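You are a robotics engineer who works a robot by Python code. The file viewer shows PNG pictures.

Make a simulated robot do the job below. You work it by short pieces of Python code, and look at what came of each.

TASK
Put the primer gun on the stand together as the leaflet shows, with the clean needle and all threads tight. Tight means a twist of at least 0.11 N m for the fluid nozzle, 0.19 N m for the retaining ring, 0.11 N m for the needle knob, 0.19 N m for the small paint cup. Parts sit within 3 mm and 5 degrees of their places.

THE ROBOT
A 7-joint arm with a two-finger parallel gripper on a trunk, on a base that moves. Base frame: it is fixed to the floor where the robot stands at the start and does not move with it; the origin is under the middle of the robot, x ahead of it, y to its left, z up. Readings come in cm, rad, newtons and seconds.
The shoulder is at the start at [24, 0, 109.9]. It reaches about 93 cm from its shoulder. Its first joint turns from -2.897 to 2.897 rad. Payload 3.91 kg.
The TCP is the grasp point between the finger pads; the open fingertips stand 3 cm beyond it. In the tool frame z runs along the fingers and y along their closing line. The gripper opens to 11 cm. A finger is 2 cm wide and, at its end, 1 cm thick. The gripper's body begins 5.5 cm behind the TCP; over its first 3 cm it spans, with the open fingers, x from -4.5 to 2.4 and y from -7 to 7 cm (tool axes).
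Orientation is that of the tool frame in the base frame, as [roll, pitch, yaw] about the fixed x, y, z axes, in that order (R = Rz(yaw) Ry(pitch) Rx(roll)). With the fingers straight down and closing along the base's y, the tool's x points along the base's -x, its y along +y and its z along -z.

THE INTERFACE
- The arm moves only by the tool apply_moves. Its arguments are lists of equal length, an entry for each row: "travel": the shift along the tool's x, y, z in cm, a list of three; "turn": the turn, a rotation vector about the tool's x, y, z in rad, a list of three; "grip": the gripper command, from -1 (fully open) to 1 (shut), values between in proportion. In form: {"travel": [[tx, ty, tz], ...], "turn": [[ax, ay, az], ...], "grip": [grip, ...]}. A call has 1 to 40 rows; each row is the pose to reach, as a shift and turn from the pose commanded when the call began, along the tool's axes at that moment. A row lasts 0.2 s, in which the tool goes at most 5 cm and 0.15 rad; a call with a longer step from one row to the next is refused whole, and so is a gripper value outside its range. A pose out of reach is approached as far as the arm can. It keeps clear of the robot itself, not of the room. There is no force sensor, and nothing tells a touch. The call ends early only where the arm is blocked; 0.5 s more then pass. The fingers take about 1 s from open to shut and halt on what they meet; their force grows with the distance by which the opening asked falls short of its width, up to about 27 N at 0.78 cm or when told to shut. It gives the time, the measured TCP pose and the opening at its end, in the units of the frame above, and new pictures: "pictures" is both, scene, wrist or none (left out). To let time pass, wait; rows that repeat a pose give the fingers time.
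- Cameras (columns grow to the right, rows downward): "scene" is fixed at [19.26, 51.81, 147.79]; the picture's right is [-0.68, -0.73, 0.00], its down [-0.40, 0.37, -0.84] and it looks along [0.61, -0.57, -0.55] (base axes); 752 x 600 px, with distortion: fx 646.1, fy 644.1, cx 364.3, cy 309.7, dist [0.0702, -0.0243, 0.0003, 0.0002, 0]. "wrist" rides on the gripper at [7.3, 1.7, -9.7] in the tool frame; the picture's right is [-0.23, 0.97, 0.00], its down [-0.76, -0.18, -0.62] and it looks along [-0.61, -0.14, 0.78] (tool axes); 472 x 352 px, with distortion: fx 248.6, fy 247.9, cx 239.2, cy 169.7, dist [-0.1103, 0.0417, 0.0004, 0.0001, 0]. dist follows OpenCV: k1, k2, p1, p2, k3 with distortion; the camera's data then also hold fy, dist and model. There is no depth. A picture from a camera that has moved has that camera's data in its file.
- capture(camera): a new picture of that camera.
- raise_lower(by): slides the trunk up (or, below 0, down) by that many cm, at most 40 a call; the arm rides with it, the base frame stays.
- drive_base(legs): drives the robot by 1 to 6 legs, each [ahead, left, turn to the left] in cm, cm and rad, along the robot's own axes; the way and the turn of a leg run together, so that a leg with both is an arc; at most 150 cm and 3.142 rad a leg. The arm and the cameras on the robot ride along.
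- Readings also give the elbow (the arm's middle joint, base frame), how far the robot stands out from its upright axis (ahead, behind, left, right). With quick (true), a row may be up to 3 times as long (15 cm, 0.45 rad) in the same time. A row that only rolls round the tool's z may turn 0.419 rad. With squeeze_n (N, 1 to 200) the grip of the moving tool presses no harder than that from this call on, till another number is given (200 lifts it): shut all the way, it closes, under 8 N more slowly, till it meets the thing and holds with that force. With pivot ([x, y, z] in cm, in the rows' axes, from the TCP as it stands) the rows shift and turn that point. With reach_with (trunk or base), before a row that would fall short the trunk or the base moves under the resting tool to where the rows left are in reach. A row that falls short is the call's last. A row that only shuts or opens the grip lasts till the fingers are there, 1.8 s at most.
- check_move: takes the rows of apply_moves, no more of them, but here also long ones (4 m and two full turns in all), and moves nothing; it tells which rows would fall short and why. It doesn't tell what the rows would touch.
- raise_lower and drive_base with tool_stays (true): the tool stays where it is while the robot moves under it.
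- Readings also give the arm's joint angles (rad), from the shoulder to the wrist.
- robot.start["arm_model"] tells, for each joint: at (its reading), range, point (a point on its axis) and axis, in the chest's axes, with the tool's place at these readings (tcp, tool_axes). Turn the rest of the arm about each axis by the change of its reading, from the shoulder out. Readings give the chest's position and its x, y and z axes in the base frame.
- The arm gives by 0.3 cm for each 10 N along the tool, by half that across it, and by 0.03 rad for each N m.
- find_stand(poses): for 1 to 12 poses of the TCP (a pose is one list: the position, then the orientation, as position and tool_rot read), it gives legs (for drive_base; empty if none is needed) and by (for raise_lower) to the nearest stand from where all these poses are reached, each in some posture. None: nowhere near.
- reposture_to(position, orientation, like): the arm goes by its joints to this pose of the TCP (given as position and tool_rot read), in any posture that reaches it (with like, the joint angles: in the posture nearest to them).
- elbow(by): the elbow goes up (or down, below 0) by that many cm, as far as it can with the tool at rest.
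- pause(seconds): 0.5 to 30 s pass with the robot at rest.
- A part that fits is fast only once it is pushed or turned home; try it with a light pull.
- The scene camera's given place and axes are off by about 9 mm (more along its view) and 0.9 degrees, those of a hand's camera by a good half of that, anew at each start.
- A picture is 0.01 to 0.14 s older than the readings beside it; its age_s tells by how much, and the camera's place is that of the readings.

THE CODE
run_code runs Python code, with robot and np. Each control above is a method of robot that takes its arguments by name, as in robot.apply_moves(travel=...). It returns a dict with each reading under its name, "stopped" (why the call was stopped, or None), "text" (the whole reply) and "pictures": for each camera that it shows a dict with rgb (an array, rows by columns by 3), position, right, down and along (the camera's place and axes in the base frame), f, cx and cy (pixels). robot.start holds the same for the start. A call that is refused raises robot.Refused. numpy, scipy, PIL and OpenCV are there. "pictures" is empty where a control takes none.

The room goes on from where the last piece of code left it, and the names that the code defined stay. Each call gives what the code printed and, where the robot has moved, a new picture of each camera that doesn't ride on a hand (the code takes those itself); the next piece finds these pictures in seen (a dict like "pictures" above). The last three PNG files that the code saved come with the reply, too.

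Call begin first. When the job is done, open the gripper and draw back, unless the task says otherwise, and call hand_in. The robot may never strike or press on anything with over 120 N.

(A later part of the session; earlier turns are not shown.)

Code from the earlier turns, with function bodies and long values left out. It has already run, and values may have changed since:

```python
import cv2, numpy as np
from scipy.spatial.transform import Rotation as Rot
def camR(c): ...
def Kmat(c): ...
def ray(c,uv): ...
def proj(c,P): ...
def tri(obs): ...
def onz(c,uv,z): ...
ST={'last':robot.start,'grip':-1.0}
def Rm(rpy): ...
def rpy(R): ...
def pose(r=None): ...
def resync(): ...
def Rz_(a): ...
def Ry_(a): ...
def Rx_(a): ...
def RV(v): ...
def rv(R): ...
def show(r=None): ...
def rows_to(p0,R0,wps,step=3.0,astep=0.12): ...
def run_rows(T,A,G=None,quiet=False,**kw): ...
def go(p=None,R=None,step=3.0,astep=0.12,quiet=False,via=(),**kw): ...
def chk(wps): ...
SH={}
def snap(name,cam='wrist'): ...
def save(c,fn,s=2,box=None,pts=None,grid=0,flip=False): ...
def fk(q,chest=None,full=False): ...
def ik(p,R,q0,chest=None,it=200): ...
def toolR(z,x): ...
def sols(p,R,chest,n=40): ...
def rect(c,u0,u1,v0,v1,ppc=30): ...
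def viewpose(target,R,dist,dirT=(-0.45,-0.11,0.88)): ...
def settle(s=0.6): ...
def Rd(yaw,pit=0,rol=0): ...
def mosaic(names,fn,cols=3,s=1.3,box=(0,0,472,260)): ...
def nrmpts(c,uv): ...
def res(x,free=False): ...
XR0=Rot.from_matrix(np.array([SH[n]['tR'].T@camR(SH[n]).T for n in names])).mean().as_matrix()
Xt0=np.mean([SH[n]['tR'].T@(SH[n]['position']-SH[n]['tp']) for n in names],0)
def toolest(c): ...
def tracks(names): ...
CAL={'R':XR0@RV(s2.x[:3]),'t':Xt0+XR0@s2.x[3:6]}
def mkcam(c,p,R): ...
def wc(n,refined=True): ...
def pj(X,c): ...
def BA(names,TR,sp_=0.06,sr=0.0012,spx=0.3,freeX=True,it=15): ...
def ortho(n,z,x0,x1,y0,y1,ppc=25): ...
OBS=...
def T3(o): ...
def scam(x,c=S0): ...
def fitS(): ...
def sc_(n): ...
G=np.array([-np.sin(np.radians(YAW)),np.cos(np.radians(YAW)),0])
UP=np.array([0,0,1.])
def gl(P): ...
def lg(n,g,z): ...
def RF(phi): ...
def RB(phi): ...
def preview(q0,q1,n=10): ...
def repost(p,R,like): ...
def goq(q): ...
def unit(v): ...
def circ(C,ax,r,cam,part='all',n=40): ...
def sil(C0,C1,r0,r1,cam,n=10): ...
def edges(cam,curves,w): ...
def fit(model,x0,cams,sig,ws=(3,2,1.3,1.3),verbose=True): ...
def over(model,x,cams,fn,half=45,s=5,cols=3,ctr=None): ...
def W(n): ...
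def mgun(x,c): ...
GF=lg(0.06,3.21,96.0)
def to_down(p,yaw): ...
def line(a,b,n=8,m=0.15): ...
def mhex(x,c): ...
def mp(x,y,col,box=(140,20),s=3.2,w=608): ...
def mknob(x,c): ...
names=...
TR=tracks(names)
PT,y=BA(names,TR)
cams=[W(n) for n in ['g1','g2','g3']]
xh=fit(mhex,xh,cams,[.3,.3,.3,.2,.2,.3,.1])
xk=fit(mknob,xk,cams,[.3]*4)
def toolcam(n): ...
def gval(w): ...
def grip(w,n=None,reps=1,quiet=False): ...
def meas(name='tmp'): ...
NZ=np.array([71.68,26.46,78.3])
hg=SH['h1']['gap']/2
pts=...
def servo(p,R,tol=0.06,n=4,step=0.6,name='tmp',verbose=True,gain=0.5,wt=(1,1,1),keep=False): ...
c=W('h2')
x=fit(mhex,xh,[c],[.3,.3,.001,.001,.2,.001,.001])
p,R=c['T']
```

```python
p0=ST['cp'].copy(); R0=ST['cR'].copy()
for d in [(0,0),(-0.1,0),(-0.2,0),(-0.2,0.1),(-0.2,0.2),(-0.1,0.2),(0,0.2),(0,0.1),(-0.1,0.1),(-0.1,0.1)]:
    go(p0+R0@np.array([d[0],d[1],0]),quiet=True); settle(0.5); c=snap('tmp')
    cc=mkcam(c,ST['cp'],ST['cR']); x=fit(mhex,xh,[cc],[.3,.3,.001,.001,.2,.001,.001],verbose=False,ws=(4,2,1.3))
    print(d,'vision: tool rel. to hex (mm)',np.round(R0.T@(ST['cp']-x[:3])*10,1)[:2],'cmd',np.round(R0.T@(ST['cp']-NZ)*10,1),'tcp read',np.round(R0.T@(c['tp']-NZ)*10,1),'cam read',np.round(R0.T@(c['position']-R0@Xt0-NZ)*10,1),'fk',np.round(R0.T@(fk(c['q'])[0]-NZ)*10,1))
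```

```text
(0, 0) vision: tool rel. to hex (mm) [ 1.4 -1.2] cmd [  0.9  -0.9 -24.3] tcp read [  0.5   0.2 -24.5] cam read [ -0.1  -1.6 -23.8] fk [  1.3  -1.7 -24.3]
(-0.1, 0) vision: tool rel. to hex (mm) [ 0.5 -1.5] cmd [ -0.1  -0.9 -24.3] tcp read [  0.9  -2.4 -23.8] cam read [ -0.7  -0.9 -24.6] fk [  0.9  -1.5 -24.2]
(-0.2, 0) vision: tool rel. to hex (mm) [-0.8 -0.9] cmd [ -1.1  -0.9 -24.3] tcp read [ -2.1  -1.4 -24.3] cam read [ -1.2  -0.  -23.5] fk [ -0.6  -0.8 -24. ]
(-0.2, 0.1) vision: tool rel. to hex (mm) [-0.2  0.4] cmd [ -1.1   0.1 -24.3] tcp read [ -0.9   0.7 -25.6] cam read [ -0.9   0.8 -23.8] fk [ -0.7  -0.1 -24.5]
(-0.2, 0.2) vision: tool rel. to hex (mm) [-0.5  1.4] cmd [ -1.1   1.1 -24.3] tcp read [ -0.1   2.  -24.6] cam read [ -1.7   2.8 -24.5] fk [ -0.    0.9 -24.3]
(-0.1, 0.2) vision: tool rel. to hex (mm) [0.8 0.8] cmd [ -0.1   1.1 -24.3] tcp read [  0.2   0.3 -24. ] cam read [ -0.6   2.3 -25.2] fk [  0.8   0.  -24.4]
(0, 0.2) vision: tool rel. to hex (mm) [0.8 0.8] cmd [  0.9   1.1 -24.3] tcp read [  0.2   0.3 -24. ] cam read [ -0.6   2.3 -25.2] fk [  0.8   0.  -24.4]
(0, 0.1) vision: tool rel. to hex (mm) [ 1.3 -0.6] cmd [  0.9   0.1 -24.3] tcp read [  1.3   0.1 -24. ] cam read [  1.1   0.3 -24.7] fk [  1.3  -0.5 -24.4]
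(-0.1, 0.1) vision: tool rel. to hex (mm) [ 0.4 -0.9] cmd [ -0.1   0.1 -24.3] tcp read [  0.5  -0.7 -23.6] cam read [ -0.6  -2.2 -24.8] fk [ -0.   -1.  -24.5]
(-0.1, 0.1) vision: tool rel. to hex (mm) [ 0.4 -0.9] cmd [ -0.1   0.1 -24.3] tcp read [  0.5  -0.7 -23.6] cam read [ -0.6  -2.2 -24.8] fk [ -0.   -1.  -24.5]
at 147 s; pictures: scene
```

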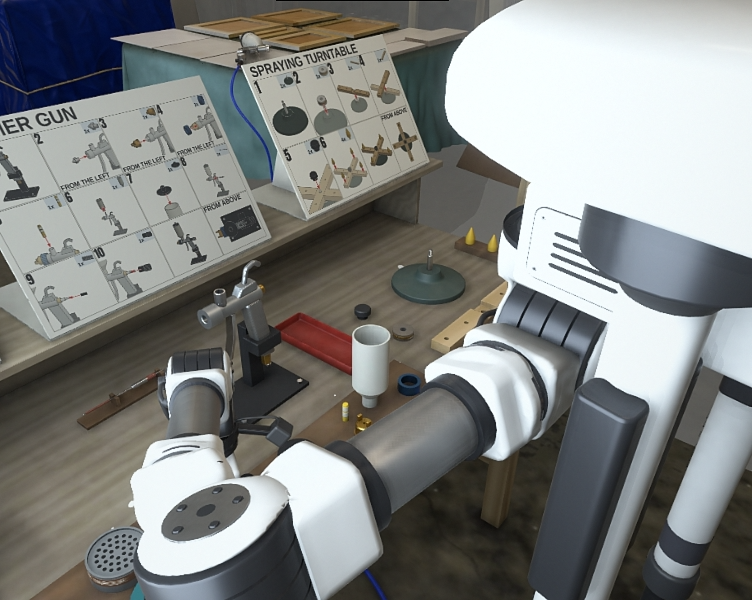

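```python
def chest(r=None):
    r=r or ST['last']; return (np.array(r['chest position']),np.array(r['chest axes']).T)
_snap0=snap
def snap(name,cam='wrist'):
    c=_snap0(name,cam); c['chest']=chest(); c['fk']=fk(c['q'],c['chest']); return c
FKL=[]
def toolest(c):
    R2=Rot.from_matrix(camR(c).T@XR0.T).as_matrix(); R=c['tR']@RV(rv(c['tR'].T@R2)/2)
    p=(c['tp']+c['position']-R@Xt0)/2
    if 'fk' in c:
        Rf=Rot.from_matrix(c['fk'][1]).as_matrix(); FKL.append(np.r_[c['fk'][0]-p,rv(Rf@R.T)])
        R=R@RV(rv(R.T@Rf)*0.5); p=0.45*p+0.55*c['fk'][0]
    return p,R
go(ST['cp']+ST['cR']@np.array([-0.02,0.06,0.05]),quiet=True); settle(0.5)
grip(0,n=30); snap('h3')
go(ST['cp']+[0,0,1.5],step=0.3); go(ST['cp']+[0,0,4],step=1); settle(); snap('h4'); show()
mosaic(['h3','h4'],'m.png',2,6,(180,80,300,200))
```

```text
t 149.4 pos [71.66 26.46 80.61] err(mm) [ 0.3 -0.6 -0.7] rerr(tool,mrad) [-0.6  1.  -2.8] gap 1.72 q [-1.677, 1.588, 1.939, 2.192, 1.777, 1.264, 1.4] stop None
t 150.8 pos [71.45 26.46 82.51] err(mm) [-1.8 -0.6  3.3] rerr(tool,mrad) [-2.6  1.  -2.8] gap 0.02 q [-1.686, 1.616, 1.902, 2.21, 1.735, 1.279, 1.403] stop None
t 152.0 pos [71.57 26.83 86.46] err(mm) [-0.6  3.1  2.8] rerr(tool,mrad) [-2.6  1.  -2.8] gap 0.02 q [-1.707, 1.674, 1.817, 2.234, 1.641, 1.314, 1.421] stop None
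t 152.6 pos [71.58 26.83 86.44] err(mm) [-0.5  3.1  2.6] rerr(tool,mrad) [-2.6  1.  -2.8] gap 0.02 q [-1.705, 1.674, 1.819, 2.234, 1.642, 1.314, 1.421] stop None
at 153 s; pictures: scene, m.png
```

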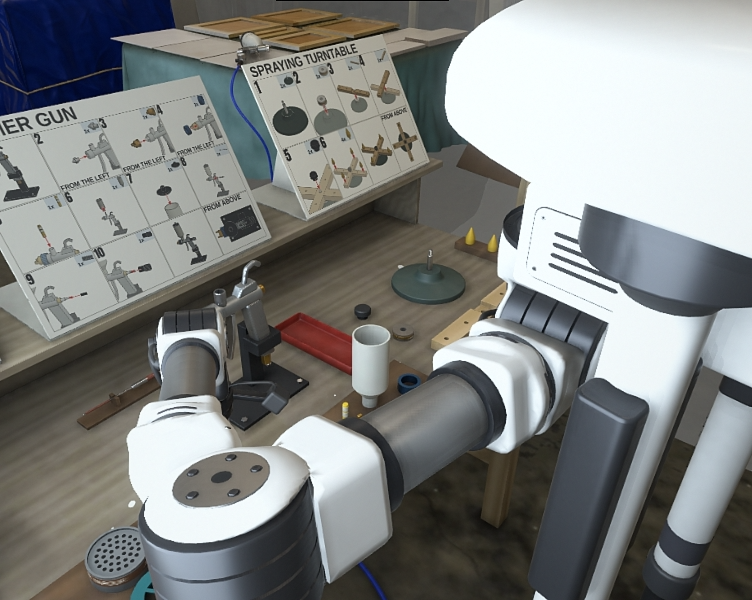

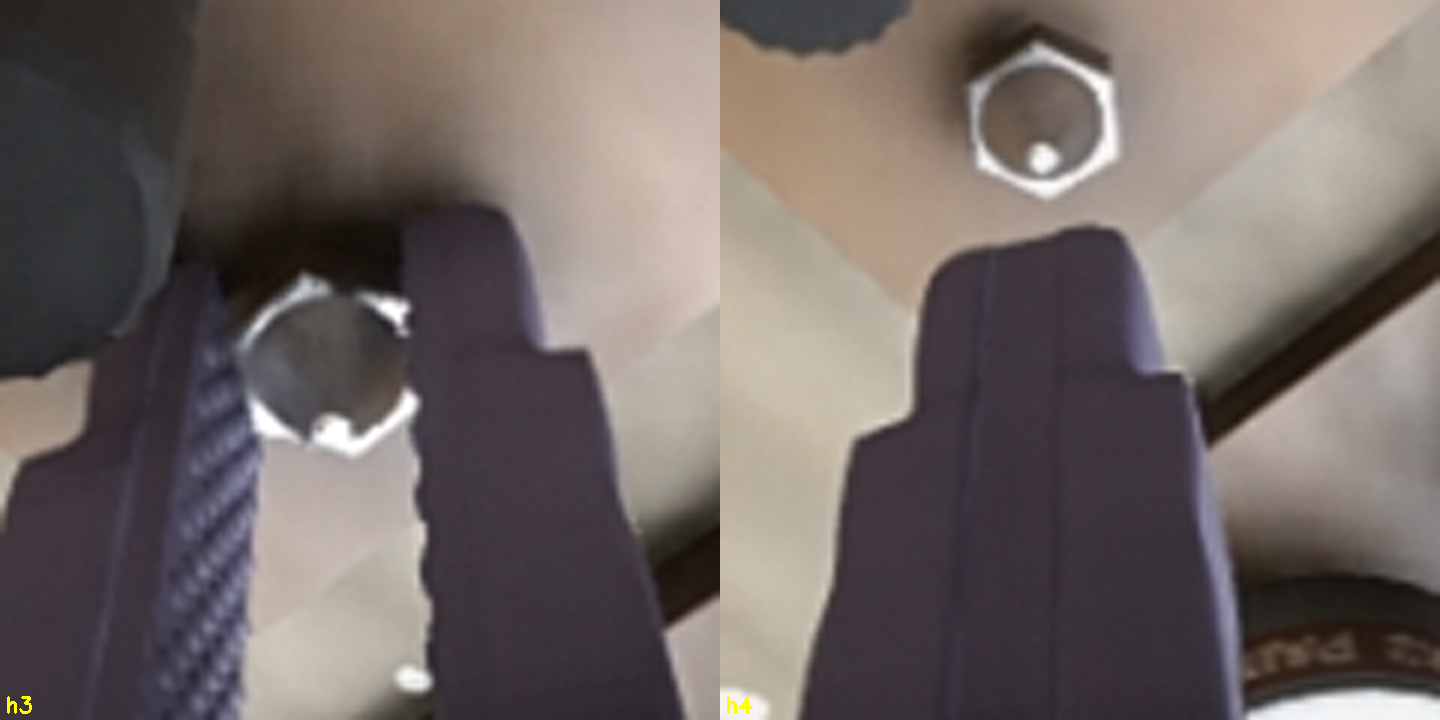

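```python
print(ST['last']['text'])
c=W('h4'); x=fit(mhex,[71.68,26.46,78.3,1.82,np.radians(28),79.38,.17],[c],[.3,.3,.001,.001,.3,.001,.001],ws=(4,3,2,1.3)); print(np.degrees(x[4])); xh2=x
over(mhex,x,[c],'p1.png',24,10)
c=toolcam('h4'); pts=[[1,y_,z] for y_ in (-1,-.5,0,.5,1) for z in (3,2.5,2,1,0)]
save(c,'p2.png',8,(190,90,280,190),pts=proj(c,pts),grid=10)
c=sc_('sf1'); p,R=W('f1')['T']
pts=[p+R@np.array([x_,sg*5.5,z]) for sg in(1,-1) for x_ in (-1,1) for z in (3,2,1,0)]
save(c,'p3.png',10,(130,280,260,380),pts=proj(c,pts))
print(np.array(FKL)*[10,10,10,1e3,1e3,1e3])
```

```text
time_s: 152.6
position: [71.58, 26.83, 86.44]
tool_rot: [3.139, -0.001, -1.945]
finger_gap: 0.02
joint angles: [-1.705, 1.674, 1.819, 2.234, 1.642, 1.314, 1.421]
elbow: [39.55, 40.89, 116.46]
trunk travel left (down, up): [-65.0, 3.3]
robot x, y, heading: [17.12, 4.81, 0.004]
stands out: [60.5, 34.0, 42.7, 34.0]
chest position: [31.28, 5.01, 113.29]
chest axes: [[1.0, 0.0, 0.0], [0.0, 1.0, 0.0], [0.0, 0.0, 1.0]]
fit [71.591 26.583 78.3    1.82   0.503 79.38   0.17 ] sd [0.008 0.008 0.001 0.001 0.027 0.001 0.001] med 0.06 48
28.818270629316984
[[ 1.108 -1.105 -1.486  1.199  0.111 -1.051]]
at 153 s; pictures: p1.png, p2.png, p3.png
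```

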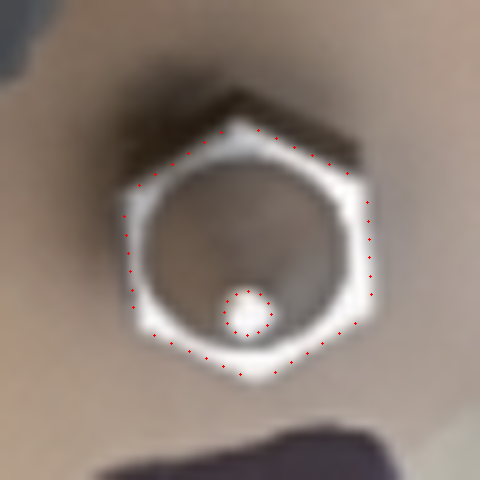

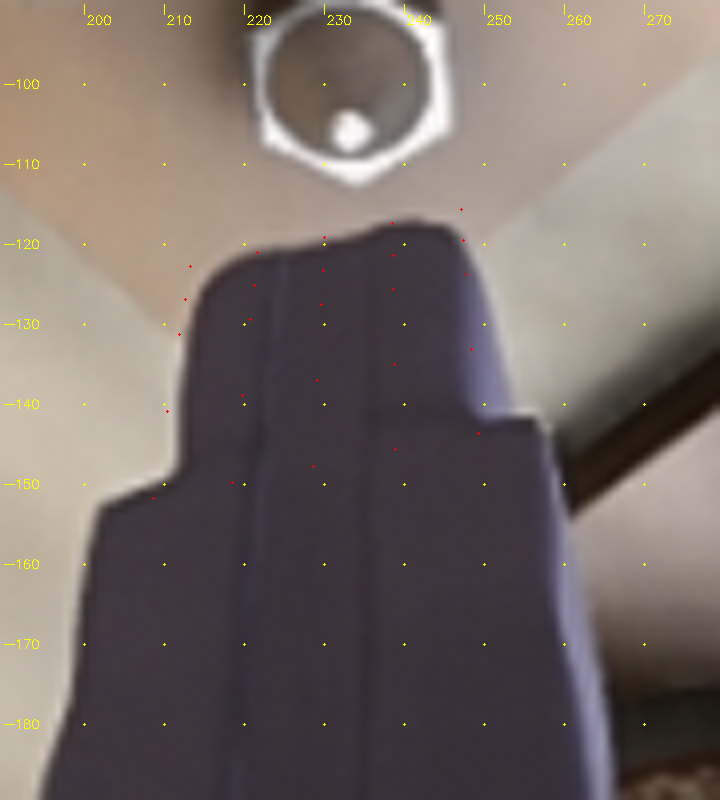

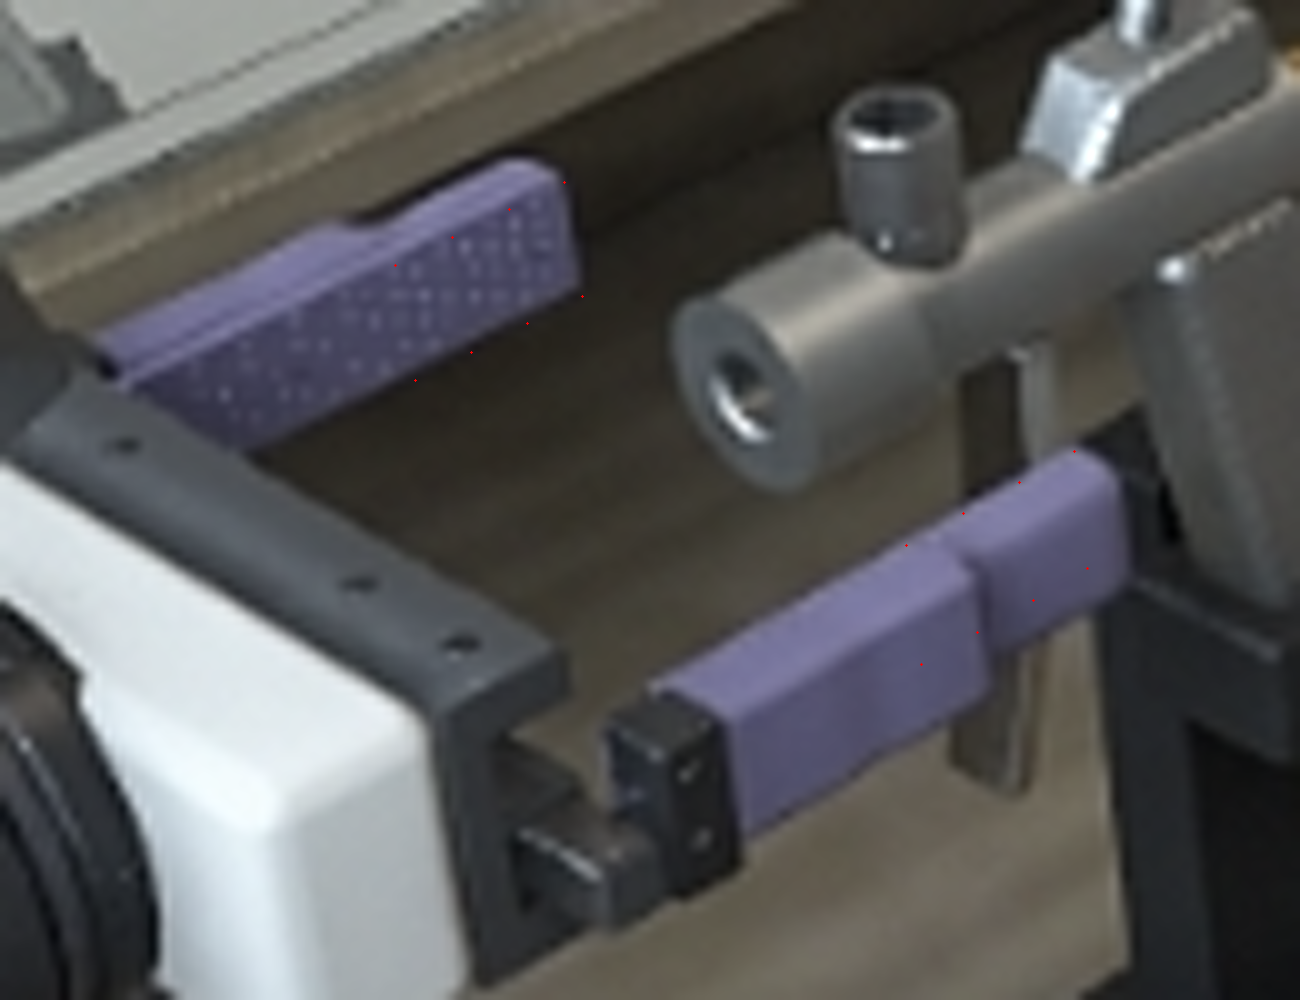

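```python
grip(3.2,quiet=True)
Rg=Rd(58.8)
def hexintool(name,x0,free_z=False):
    c=W(name); x=fit(mhex,x0,[c],[.3,.3,.001,.001,.2,.001,.001],verbose=False,ws=(4,2,1.3)); p,R=c['T']; return R.T@(x[:3]-p),x,p
go([71.62,26.54,82.0],Rg,step=0.8,quiet=True); settle()
go([71.62,26.54,81.0],Rg,step=0.25,quiet=True); settle()
for k in range(3):
    snap('h5'); d,x,p=hexintool('h5',xh2); print(d,x[:2],np.degrees(x[4]),p)
    if k==2: break
    go(ST['cp']+Rg@np.array([d[0],d[1],0])*0.8+[0,0,(80.5-p[2])*(0.6 if k==0 else 1)],step=0.2,quiet=True); settle()
show(); save('h5','p1.png',6,(160,60,330,210),grid=10)
```

```text
[-0.053 -0.008  2.674] [71.604 26.546] 29.357066505823102 [71.577 26.507 80.974]
[0.039 0.021 2.468] [71.554 26.554] 28.70384907226409 [71.599 26.58  80.767]
[0.036 0.004 2.292] [71.617 26.538] 29.17047409701863 [71.643 26.57  80.592]
t 160.5 pos [71.67 26.5  80.64] err(mm) [ 0.5 -0.5  1.9] rerr(tool,mrad) [-1.6  3.  -3.3] gap 3.2 q [-1.674, 1.595, 1.944, 2.189, 1.772, 1.255, 1.571] stop None
at 160 s; pictures: scene, p1.png
```

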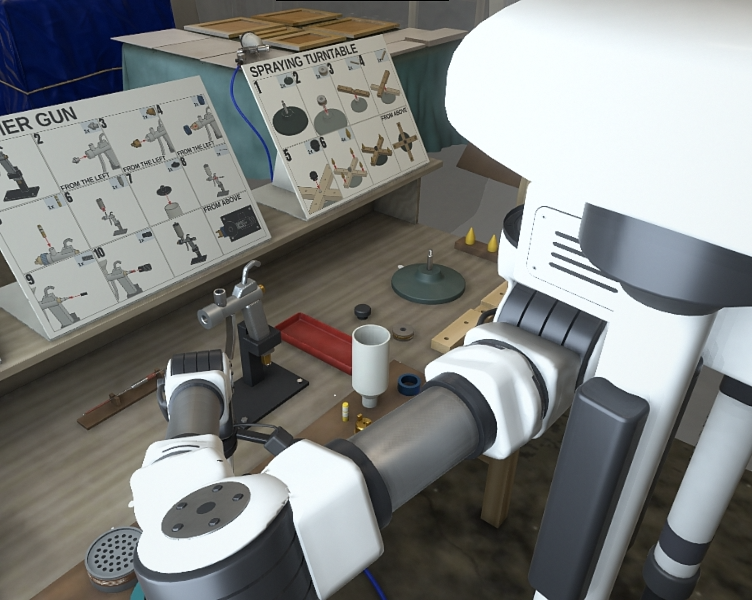

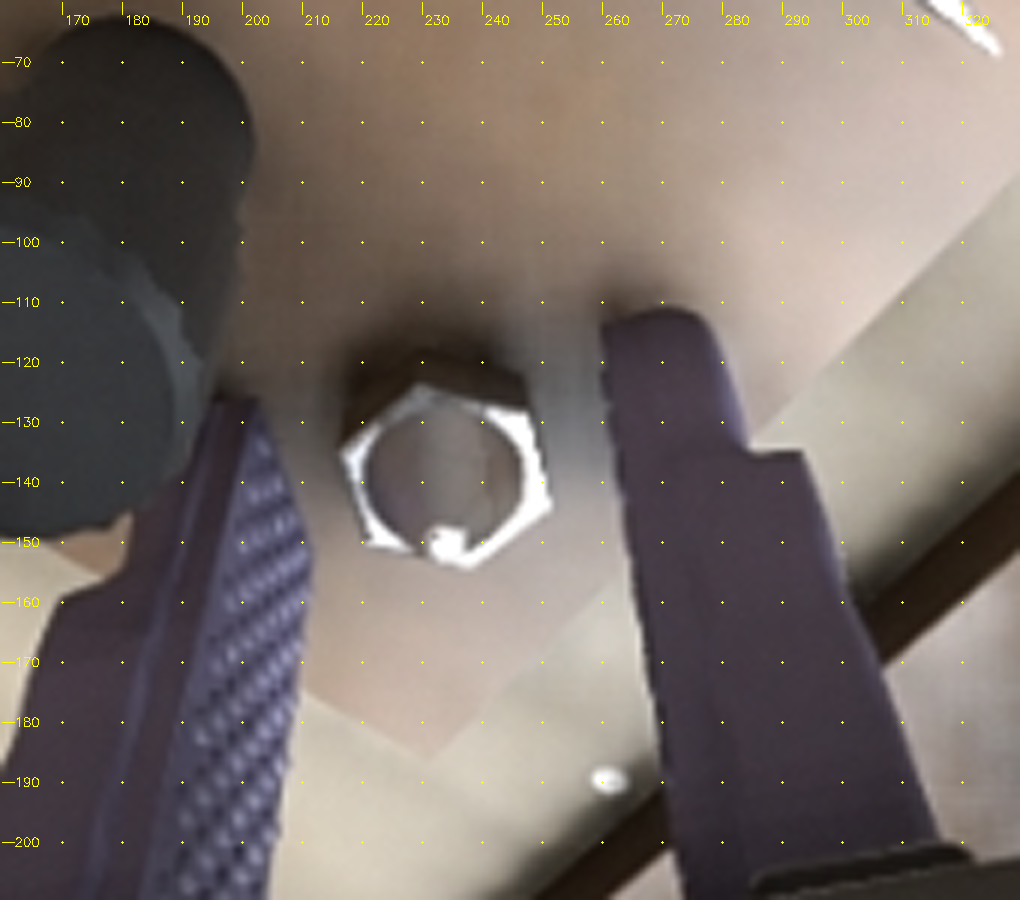

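```python
def state(tag=''):
    c=snap('tmp'); p,R=toolest(c); Rc=ST['cR']
    print(tag,'p',p.round(2),'p-cmd(tool,mm)',np.round(Rc.T@(p-ST['cp'])*10,1),'fk-cmd',np.round(Rc.T@(c['fk'][0]-ST['cp'])*10,1),'rot(mrad)',np.round(rv(Rc.T@R)*1e3,1),'gap',c['gap'],'chest z',c['chest'][0][2]); return p,R
state('now'); go(ST['cp']+[0,0,-0.12],quiet=True); settle(); state('nudged')
go(ST['cp']+[0,0,0.22],quiet=True); settle(); state('back')
grip(0,n=14,quiet=True); state('closed'); SH['k0']=SH['tmp']
ks=['k0']
for i in range(5):
    go(ST['cp']+[0,0,0.15],quiet=True); settle(0.5); state('up'); SH[f'k{i+1}']=SH['tmp']; ks.append(f'k{i+1}')
    if ST['last']['finger_gap']<1.5: break
mosaic(ks,'m.png',3,6,(190,90,280,180))
```

```text
now p [71.64 26.57 80.59] p-cmd(tool,mm) [-0.3 -0.1 -1.4] fk-cmd [-0.1 -0.  -1.3] rot(mrad) [-0.7  2.  -2.5] gap 3.2 chest z 113.36
nudged p [71.64 26.57 80.6 ] p-cmd(tool,mm) [-0.3 -0.1 -2.7] fk-cmd [-0.2  0.  -2.7] rot(mrad) [-0.1  0.6 -2.3] gap 3.18 chest z 113.36
back p [71.53 26.47 80.56] p-cmd(tool,mm) [ 1.2  0.3 -0.1] fk-cmd [0.7 0.4 0.3] rot(mrad) [-1.9  2.8 -3.1] gap 3.21 chest z 113.36
closed p [71.59 26.54 80.57] p-cmd(tool,mm) [ 0.3  0.1 -0.3] fk-cmd [ 0.2 -0.1 -0.3] rot(mrad) [-0.8  3.5 -1.7] gap 1.78 chest z 113.36
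up p [71.64 26.58 80.75] p-cmd(tool,mm) [-0.4 -0.1 -0.6] fk-cmd [-0.2  0.2 -0.6] rot(mrad) [-2.   3.1 -2.9] gap 1.78 chest z 113.36
up p [71.59 26.57 80.87] p-cmd(tool,mm) [-0.   0.3 -0.2] fk-cmd [-0.1  0.6 -0. ] rot(mrad) [-1.7  3.4 -3.1] gap 1.78 chest z 113.36
up p [71.57 26.5  80.96] p-cmd(tool,mm) [0.7 0.1 0.4] fk-cmd [ 0.8 -0.3  0.8] rot(mrad) [ 0.4  1.4 -2.2] gap 1.78 chest z 113.35
up p [71.58 26.53 81.18] p-cmd(tool,mm) [ 0.4  0.2 -0.4] fk-cmd [ 0.3 -0.  -0.1] rot(mrad) [ 2.   1.7 -2.9] gap 1.78 chest z 113.35
up p [71.67 26.54 81.28] p-cmd(tool,mm) [-0.1 -0.5  0.2] fk-cmd [ 0.  -0.2  0.3] rot(mrad) [-1.   1.  -1.8] gap 1.78 chest z 113.36
at 170 s; pictures: scene, m.png
```

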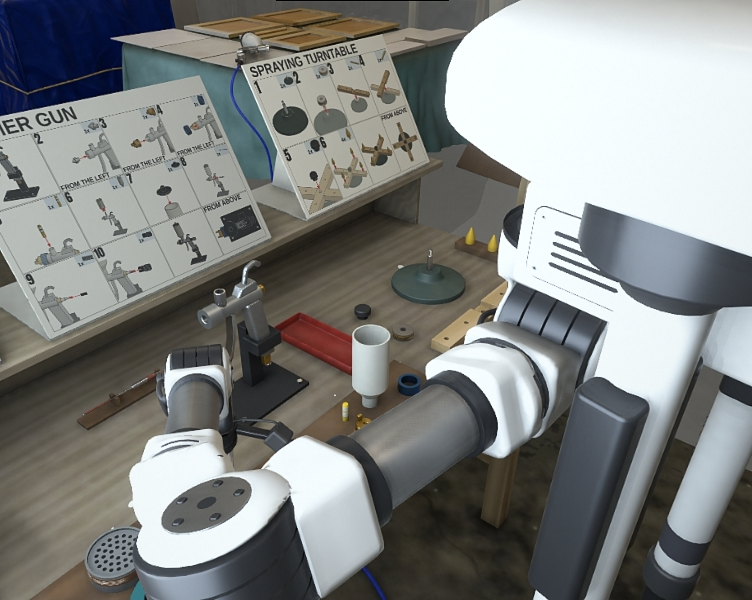

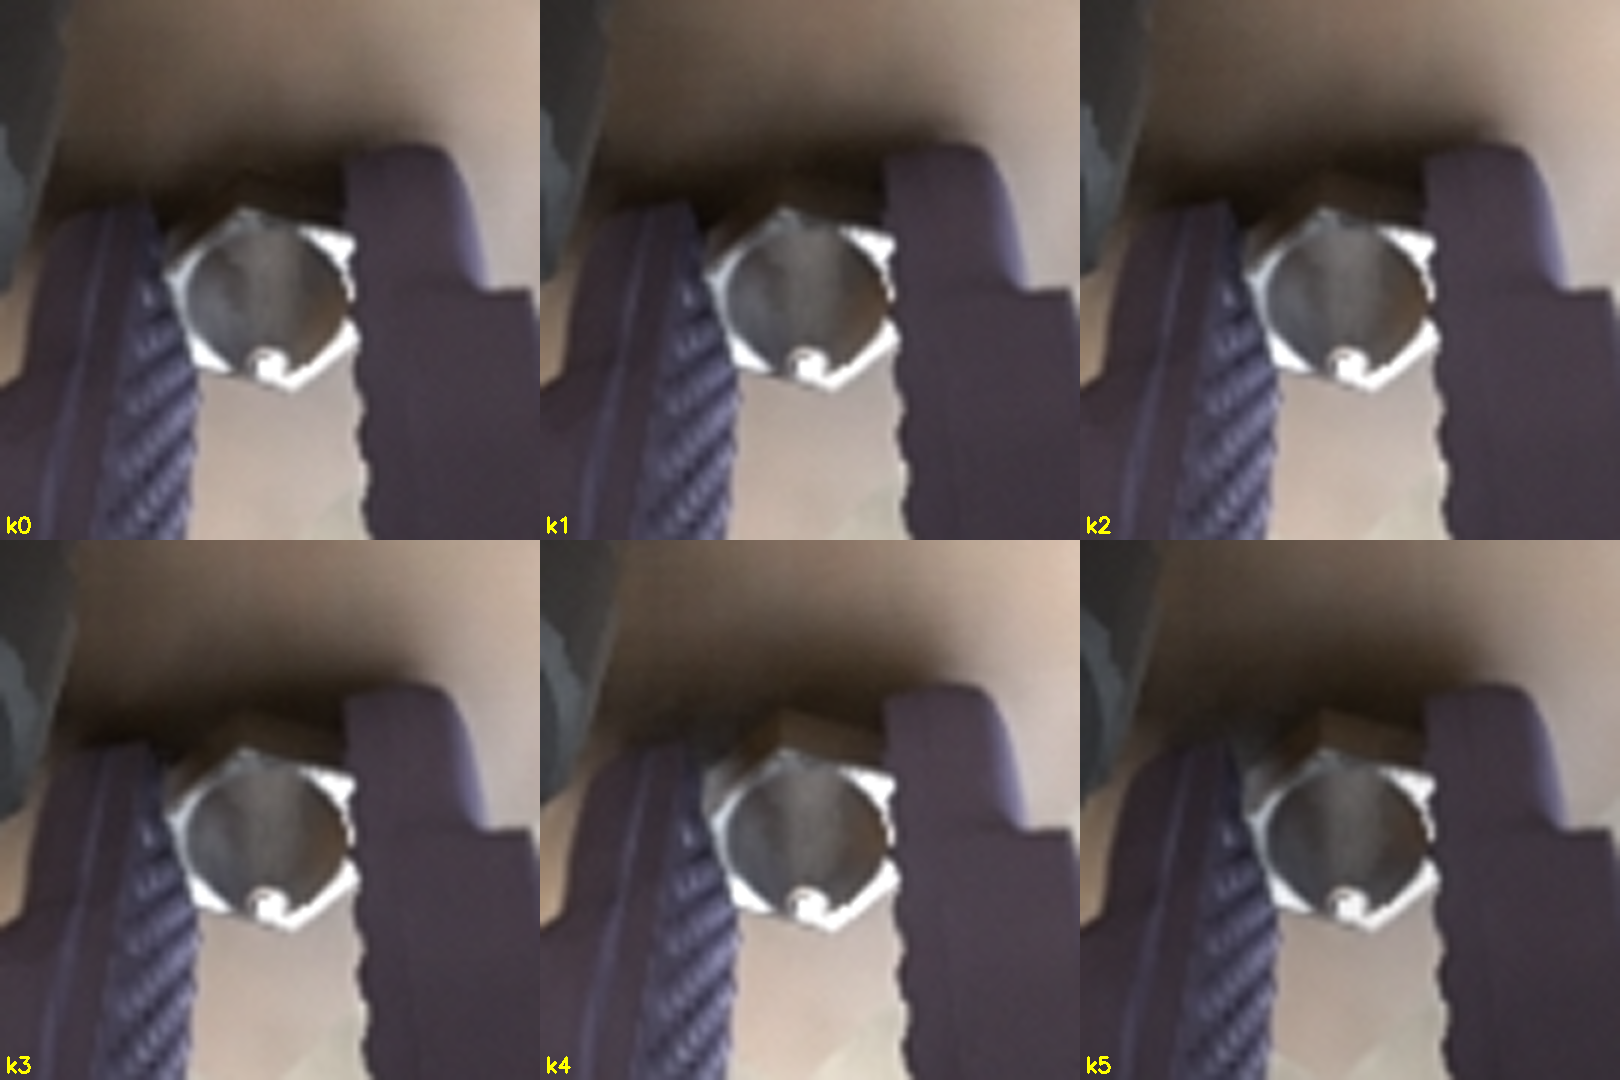

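```python
ks=[]
for i in range(4):
    go(ST['cp']+[0,0,0.2 if i<3 else 0.6],step=0.1,quiet=True); settle(0.5); state('up'); SH[f'k{i+6}']=SH['tmp']; ks.append(f'k{i+6}')
    if ST['last']['finger_gap']<1.5: break
if ST['last']['finger_gap']>1.5:
    go(ST['cp']+[0,0,4],step=0.5,quiet=True); settle(); state('high'); SH['k10']=SH['tmp']; ks.append('k10')
mosaic(ks,'m.png',3,5,(180,60,300,180))
```

```text
up p [71.56 26.59 81.34] p-cmd(tool,mm) [-0.   0.7  1.6] fk-cmd [-0.3  0.3  1.9] rot(mrad) [ 2.3  3.1 -2.9] gap 1.78 chest z 113.35
up p [71.54 26.66 81.67] p-cmd(tool,mm) [-0.5  1.2  0.2] fk-cmd [-0.4  1.1  0.5] rot(mrad) [-1.7  3.6 -2. ] gap 1.78 chest z 113.36
up p [71.53 26.61 81.89] p-cmd(tool,mm) [-0.   1.   0.1] fk-cmd [0.  0.5 0.2] rot(mrad) [-1.2  2.3 -1.7] gap 1.78 chest z 113.36
up p [71.7  26.61 82.51] p-cmd(tool,mm) [-0.9 -0.4 -0.1] fk-cmd [-0.8 -0.1 -0.1] rot(mrad) [-1.3  2.6 -2.8] gap 1.78 chest z 113.36
high p [71.6  26.47 86.44] p-cmd(tool,mm) [ 0.8 -0.3  0.6] fk-cmd [ 0.9 -0.4  1. ] rot(mrad) [-1.6  3.2 -2.1] gap 1.78 chest z 113.36
at 177 s; pictures: scene, m.png
```

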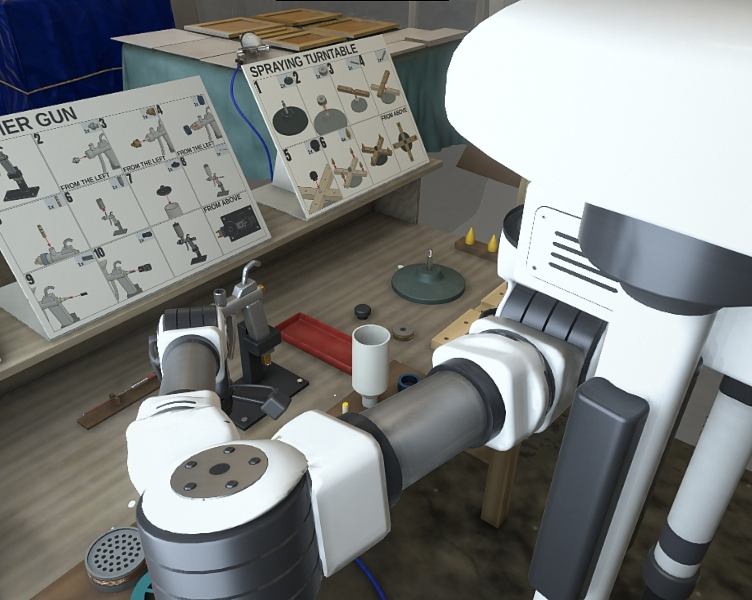

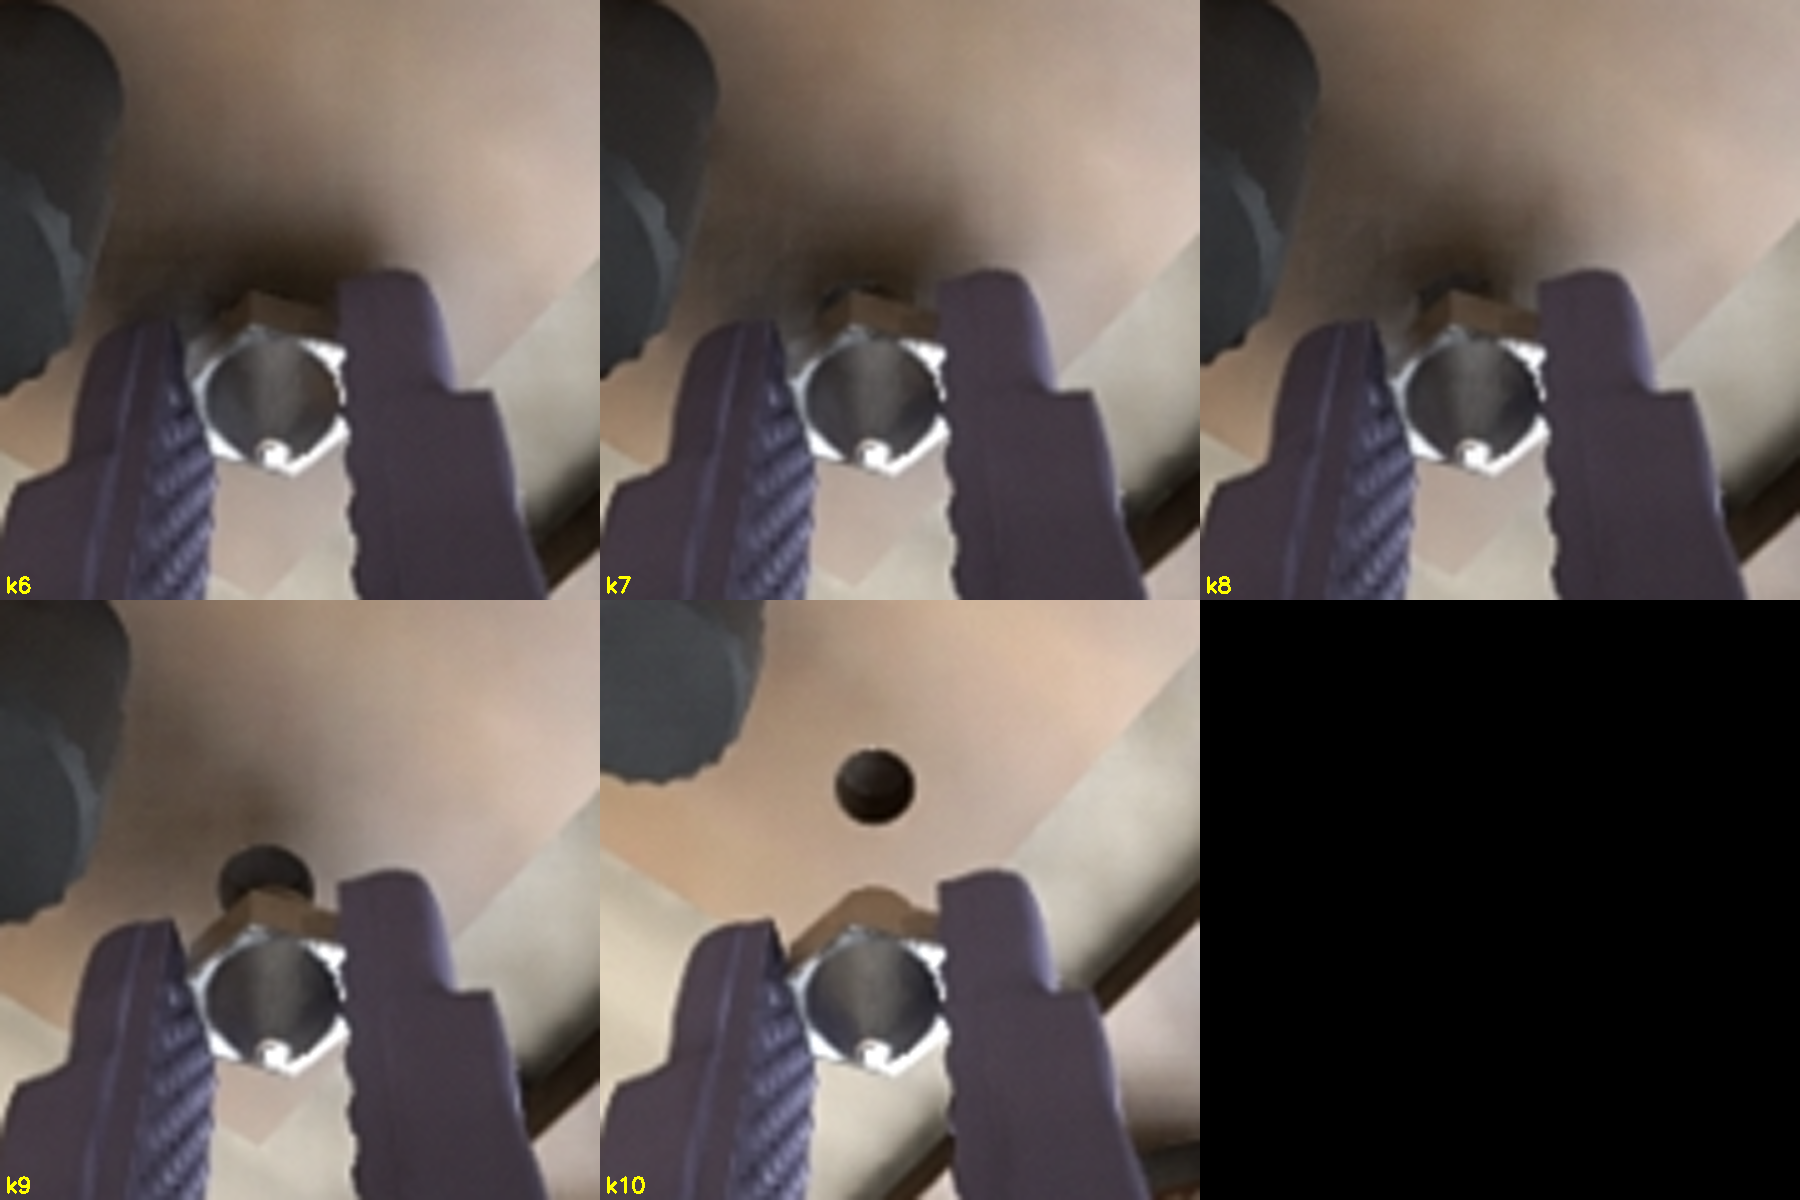

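```python
go([72,25,102],Rd(98),step=2,quiet=True); print(ST['last']['finger_gap'])
go(lg(-5,15,103),RF(0),step=2,astep=0.1,quiet=True); print(ST['last']['finger_gap'],ST['last']['elbow'])
go(GF+7*G,RF(0),step=1.2,quiet=True); settle(); state('pre'); SH['m0']=SH['tmp']; snap('sm0','scene')
go(GF+7*G,RF(70),quiet=True); settle(); state('pre'); SH['m1']=SH['tmp']; snap('sm1','scene')
mosaic(['m0','m1'],'m.png',2,6,(170,50,300,190))
save('sm1','p1.png',8,(120,270,260,380))
```

```text
1.78
1.78 [45.11, 37.8, 99.2]
pre p [88.4  23.1  96.02] p-cmd(tool,mm) [ 0.2 -0.4  0.1] fk-cmd [ 0.2 -0.2 -0.2] rot(mrad) [-0.3 -0.7  1.8] gap 1.78 chest z 113.98
pre p [88.3  23.14 96.05] p-cmd(tool,mm) [ 0.7 -0.3 -0.5] fk-cmd [ 1.  -0.2 -0.6] rot(mrad) [-2.6 -3.7 -4. ] gap 1.78 chest z 114.05
at 189 s; pictures: scene, m.png, p1.png
```

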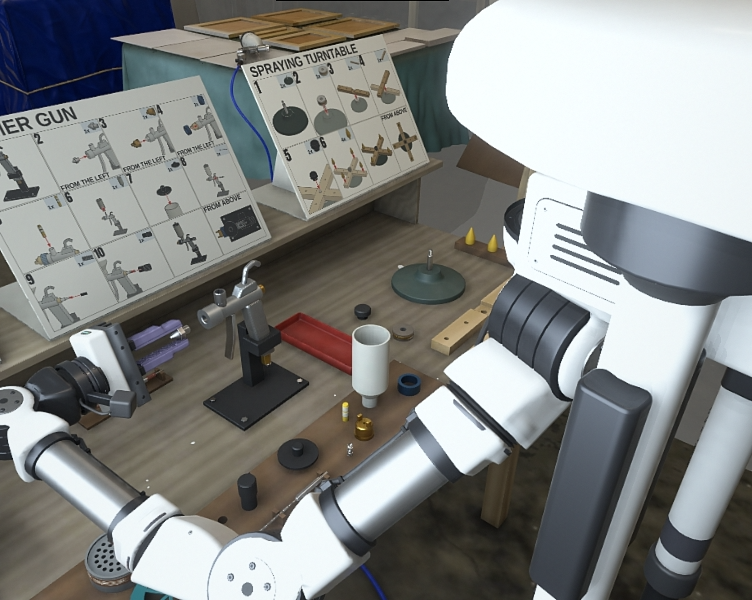

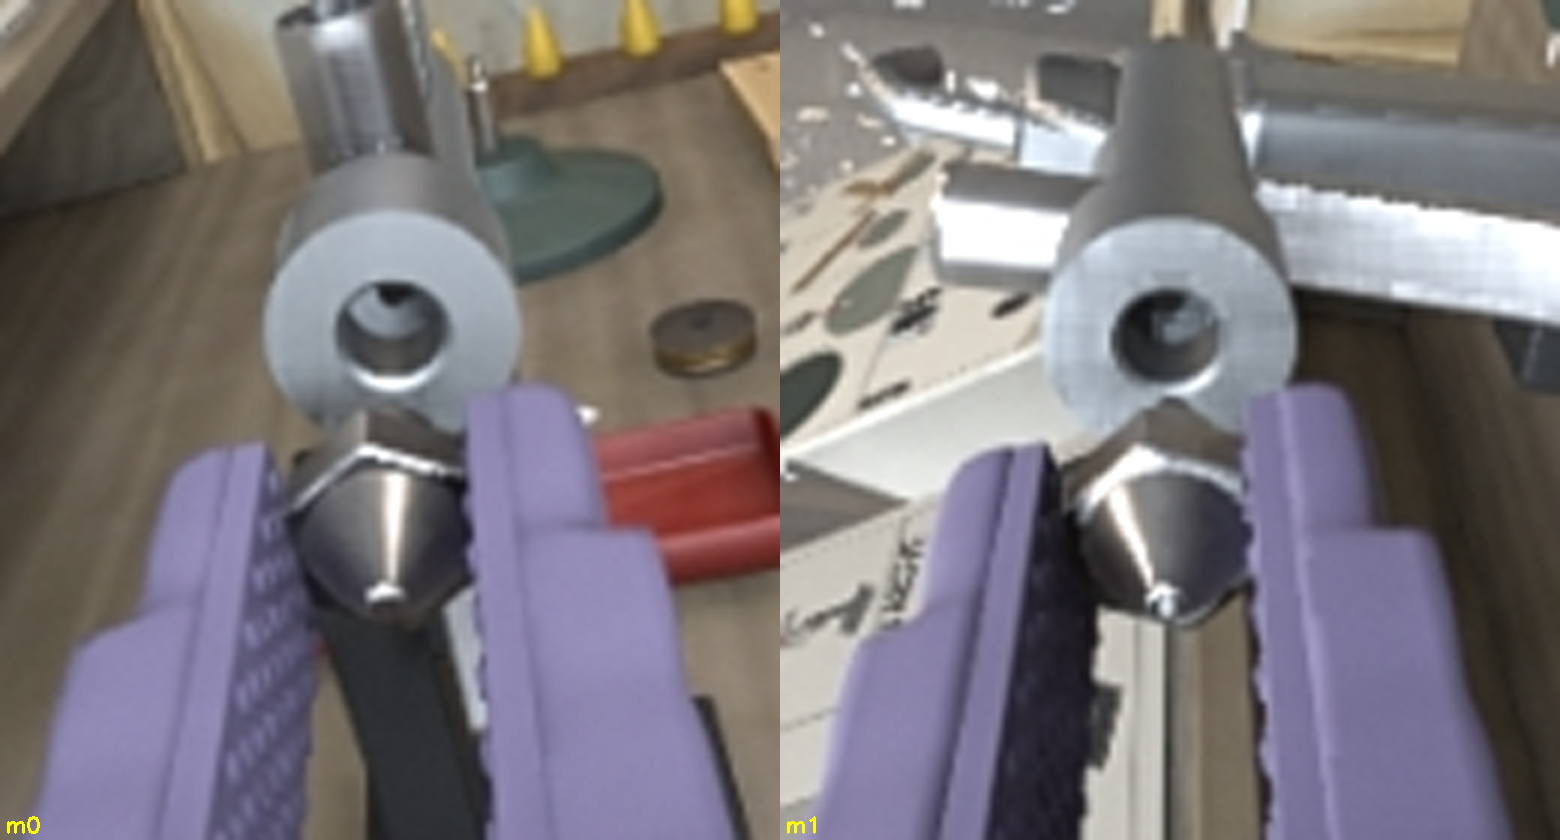

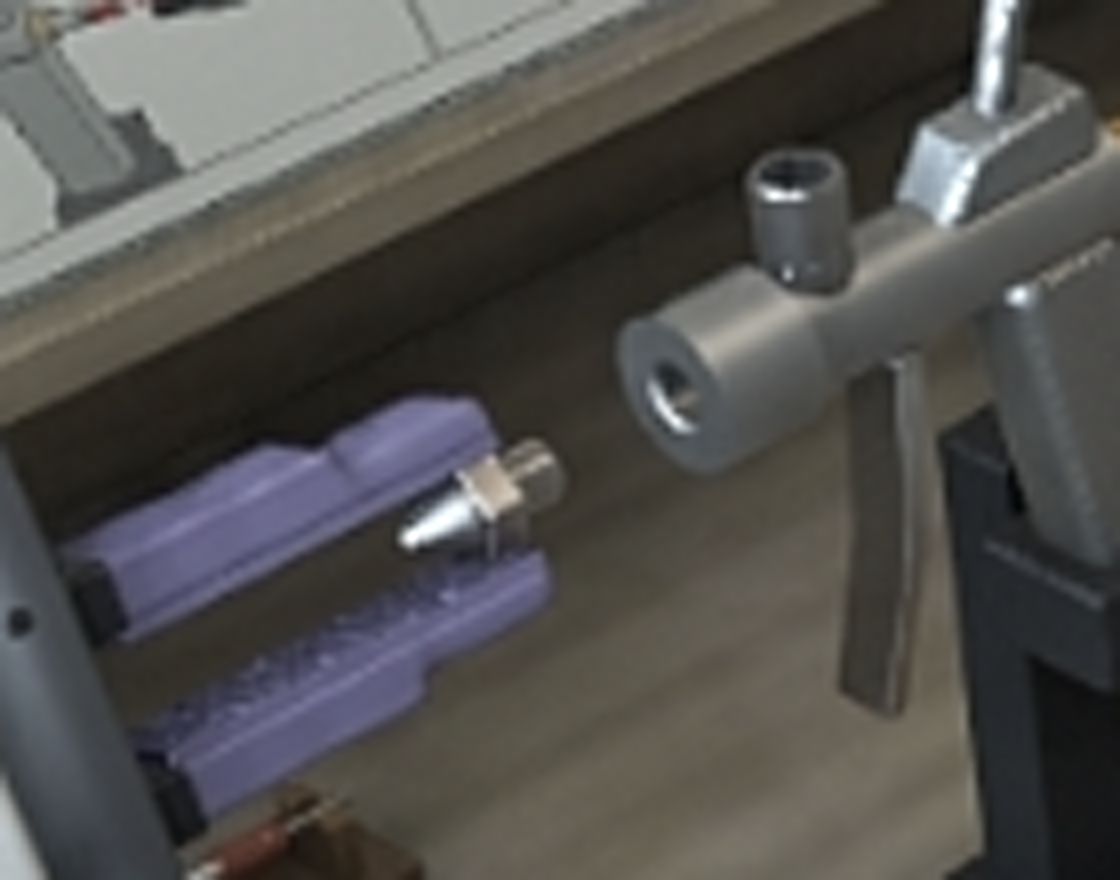

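```python
def handmask(gap,extra=()):
    c=mkcam(SH['g1'],np.zeros(3),np.eye(3)); m=np.full((352,472),255,np.uint8)
    cv2.fillPoly(m,[np.array([(0,352),(0,268),(36,238),(428,182),(472,222),(472,352)])],0)
    for sg in (1,-1):
        for (t,z0,z1) in [(1.0,0,3.05),(1.6,-4.5,0.3)]:
            pts=[[x,sg*(gap/2+y),z] for x in(-1.05,1.05) for y in (-0.03,t) for z in (z0,z1)]
            cv2.fillConvexPoly(m,cv2.convexHull(proj(c,pts).round().astype(np.int32)),0)
    for (z0,z1,r) in extra:
        pts=np.concatenate([circ(np.array([0,0,z]),[0,0,1],r,c) for z in (z0,z1)])
        cv2.fillConvexPoly(m,cv2.convexHull(proj(c,pts).round().astype(np.int32)),0)
    return cv2.erode(m,np.ones((3,3),np.uint8))
def TC(n,extra=()):
    c=toolcam(n); c['mask']=handmask(c['gap'],extra); c['name']=n; return c
def WM(n,extra=()):
    c=W(n); c['mask']=handmask(c['gap'],extra); return c
def mface(x,c):
    C=lg(*x[:3]); return [circ(C,G,1.54,c,n=60),circ(C-2.2*G,G,1.54,c,'near')]+sil(C-0.1*G,C-2.1*G,1.54,1.54,c,8)
def face(n,extra=(),x0=None,sg=0.05,fn=None):
    c=WM(n,extra); x=fit(mface,gl(GF) if x0 is None else x0,[c],[.3,sg,.3],verbose=False); p,R=c['T']
    if fn: over(mface,x,[c],fn,45,6)
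    return x,R.T@(lg(*x)-p)
for n in ['m0','m1']: print(n,face(n,[(2.2,3.0,1.08),(3,4,.6)]))
for n in ['f0','f1','f2','f4']: print(n,face(n))
def mhexT(x,c):
    cx,cy,z,th,tx,ty=x; af=1.81
    V=[np.array([cx+af/np.sqrt(3)*np.cos(th+k*np.pi/3),cy+af/np.sqrt(3)*np.sin(th+k*np.pi/3),z]) for k in range(7)]
    return [line(V[k],V[k+1],6) for k in range(6)]+[circ(np.array([tx,ty,z-1.08]),UP,.17,c,n=12)]
for n in ['k0','k10','m0','m1']: xn=fit(mhexT,[0,0,2.28,0,0,0],[TC(n)],[.2,.2,.001,.1,.2,.2])
over(mhexT,xn,[TC('k10'),TC('m0'),TC('m1')],'m.png',28,9)
```

```text
m0 (array([ 0.06 ,  3.227, 96.109]), array([0.092, 0.035, 6.974]))
m1 (array([ 0.037,  3.219, 96.046]), array([-0.01 , -0.026,  7.043]))
f0 (array([ 0.063,  3.222, 95.999]), array([-0.079,  0.081,  9.938]))
f1 (array([ 0.052,  3.237, 96.028]), array([ 0.153, -0.018,  1.627]))
f2 (array([ 0.073,  3.245, 95.968]), array([-0.003, -0.05 ,  1.744]))
f4 (array([ 0.008,  3.245, 96.061]), array([-0.039, -1.416,  1.747]))
fit [ 0.028  0.     2.28  -0.003 -0.041  0.089] sd [0.011 0.019 0.001 0.038 0.016 0.014] med 0.21 28
fit [-0.014  0.052  2.28   0.029  0.037  0.024] sd [0.011 0.019 0.001 0.038 0.016 0.014] med 0.21 28
fit [ 0.011  0.104  2.28   0.048 -0.044  0.032] sd [0.011 0.019 0.001 0.043 0.018 0.017] med 0.2 26
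fit [ 0.037 -0.032  2.28  -0.017  0.073 -0.012] sd [0.01  0.018 0.001 0.039 0.016 0.018] med 0.16 27
at 189 s; pictures: m.png
```

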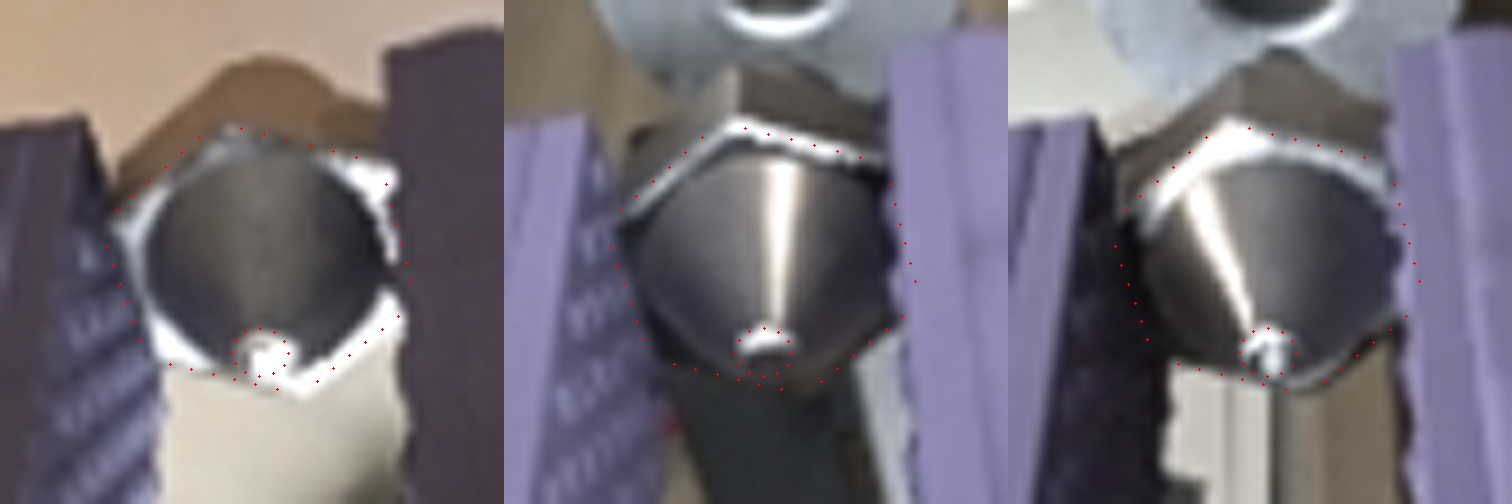

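```python
GF=lg(0.05,3.23,96.03)
def st(tag='',name='tmp',ref=None,ax=None):
    c=snap(name); p,R=toolest(c); Rc=ST['cR']; ref=GF if ref is None else ref; ax=G if ax is None else ax
    d=Rc.T@(p-ST['cp'])*10
    print(f"{tag} t{ST['last']['time_s']} dist {(p-ref)@ax:.2f} cmd {(ST['cp']-ref)@ax:.2f} dev(tool,mm) {np.round(d,1)} rot {np.round(rv(Rc.T@R)*1e3,1)} fkroll {rv(Rc.T@Rot.from_matrix(c['fk'][1]).as_matrix())[2]*1e3:.1f} gap {c['gap']} q7 {c['q'][6]}")
    return d
go(GF+7*G,RF(-45),quiet=True); settle(); st()
go(GF+4.5*G,RF(-45),step=0.4,quiet=True); settle(); st('near','m2'); print(face('m2',[(2.2,3.0,1.08),(3,4,.6)]))
save('m2','p1.png',7,(170,70,300,190))
```

```text
t193.6 dist 7.03 cmd 7.00 dev(tool,mm) [-0.1 -0.1 -0.3] rot [ 0.9  4.4 -2.4] fkroll -1.9 gap 1.78 q7 0.869
near t195.9 dist 4.49 cmd 4.50 dev(tool,mm) [-0.3 -0.   0.1] rot [ 0.   3.9 -1. ] fkroll -1.5 gap 1.78 q7 0.869
(array([ 0.03 ,  3.235, 96.083]), array([0.039, 0.055, 4.486]))
at 196 s; pictures: scene, p1.png
```

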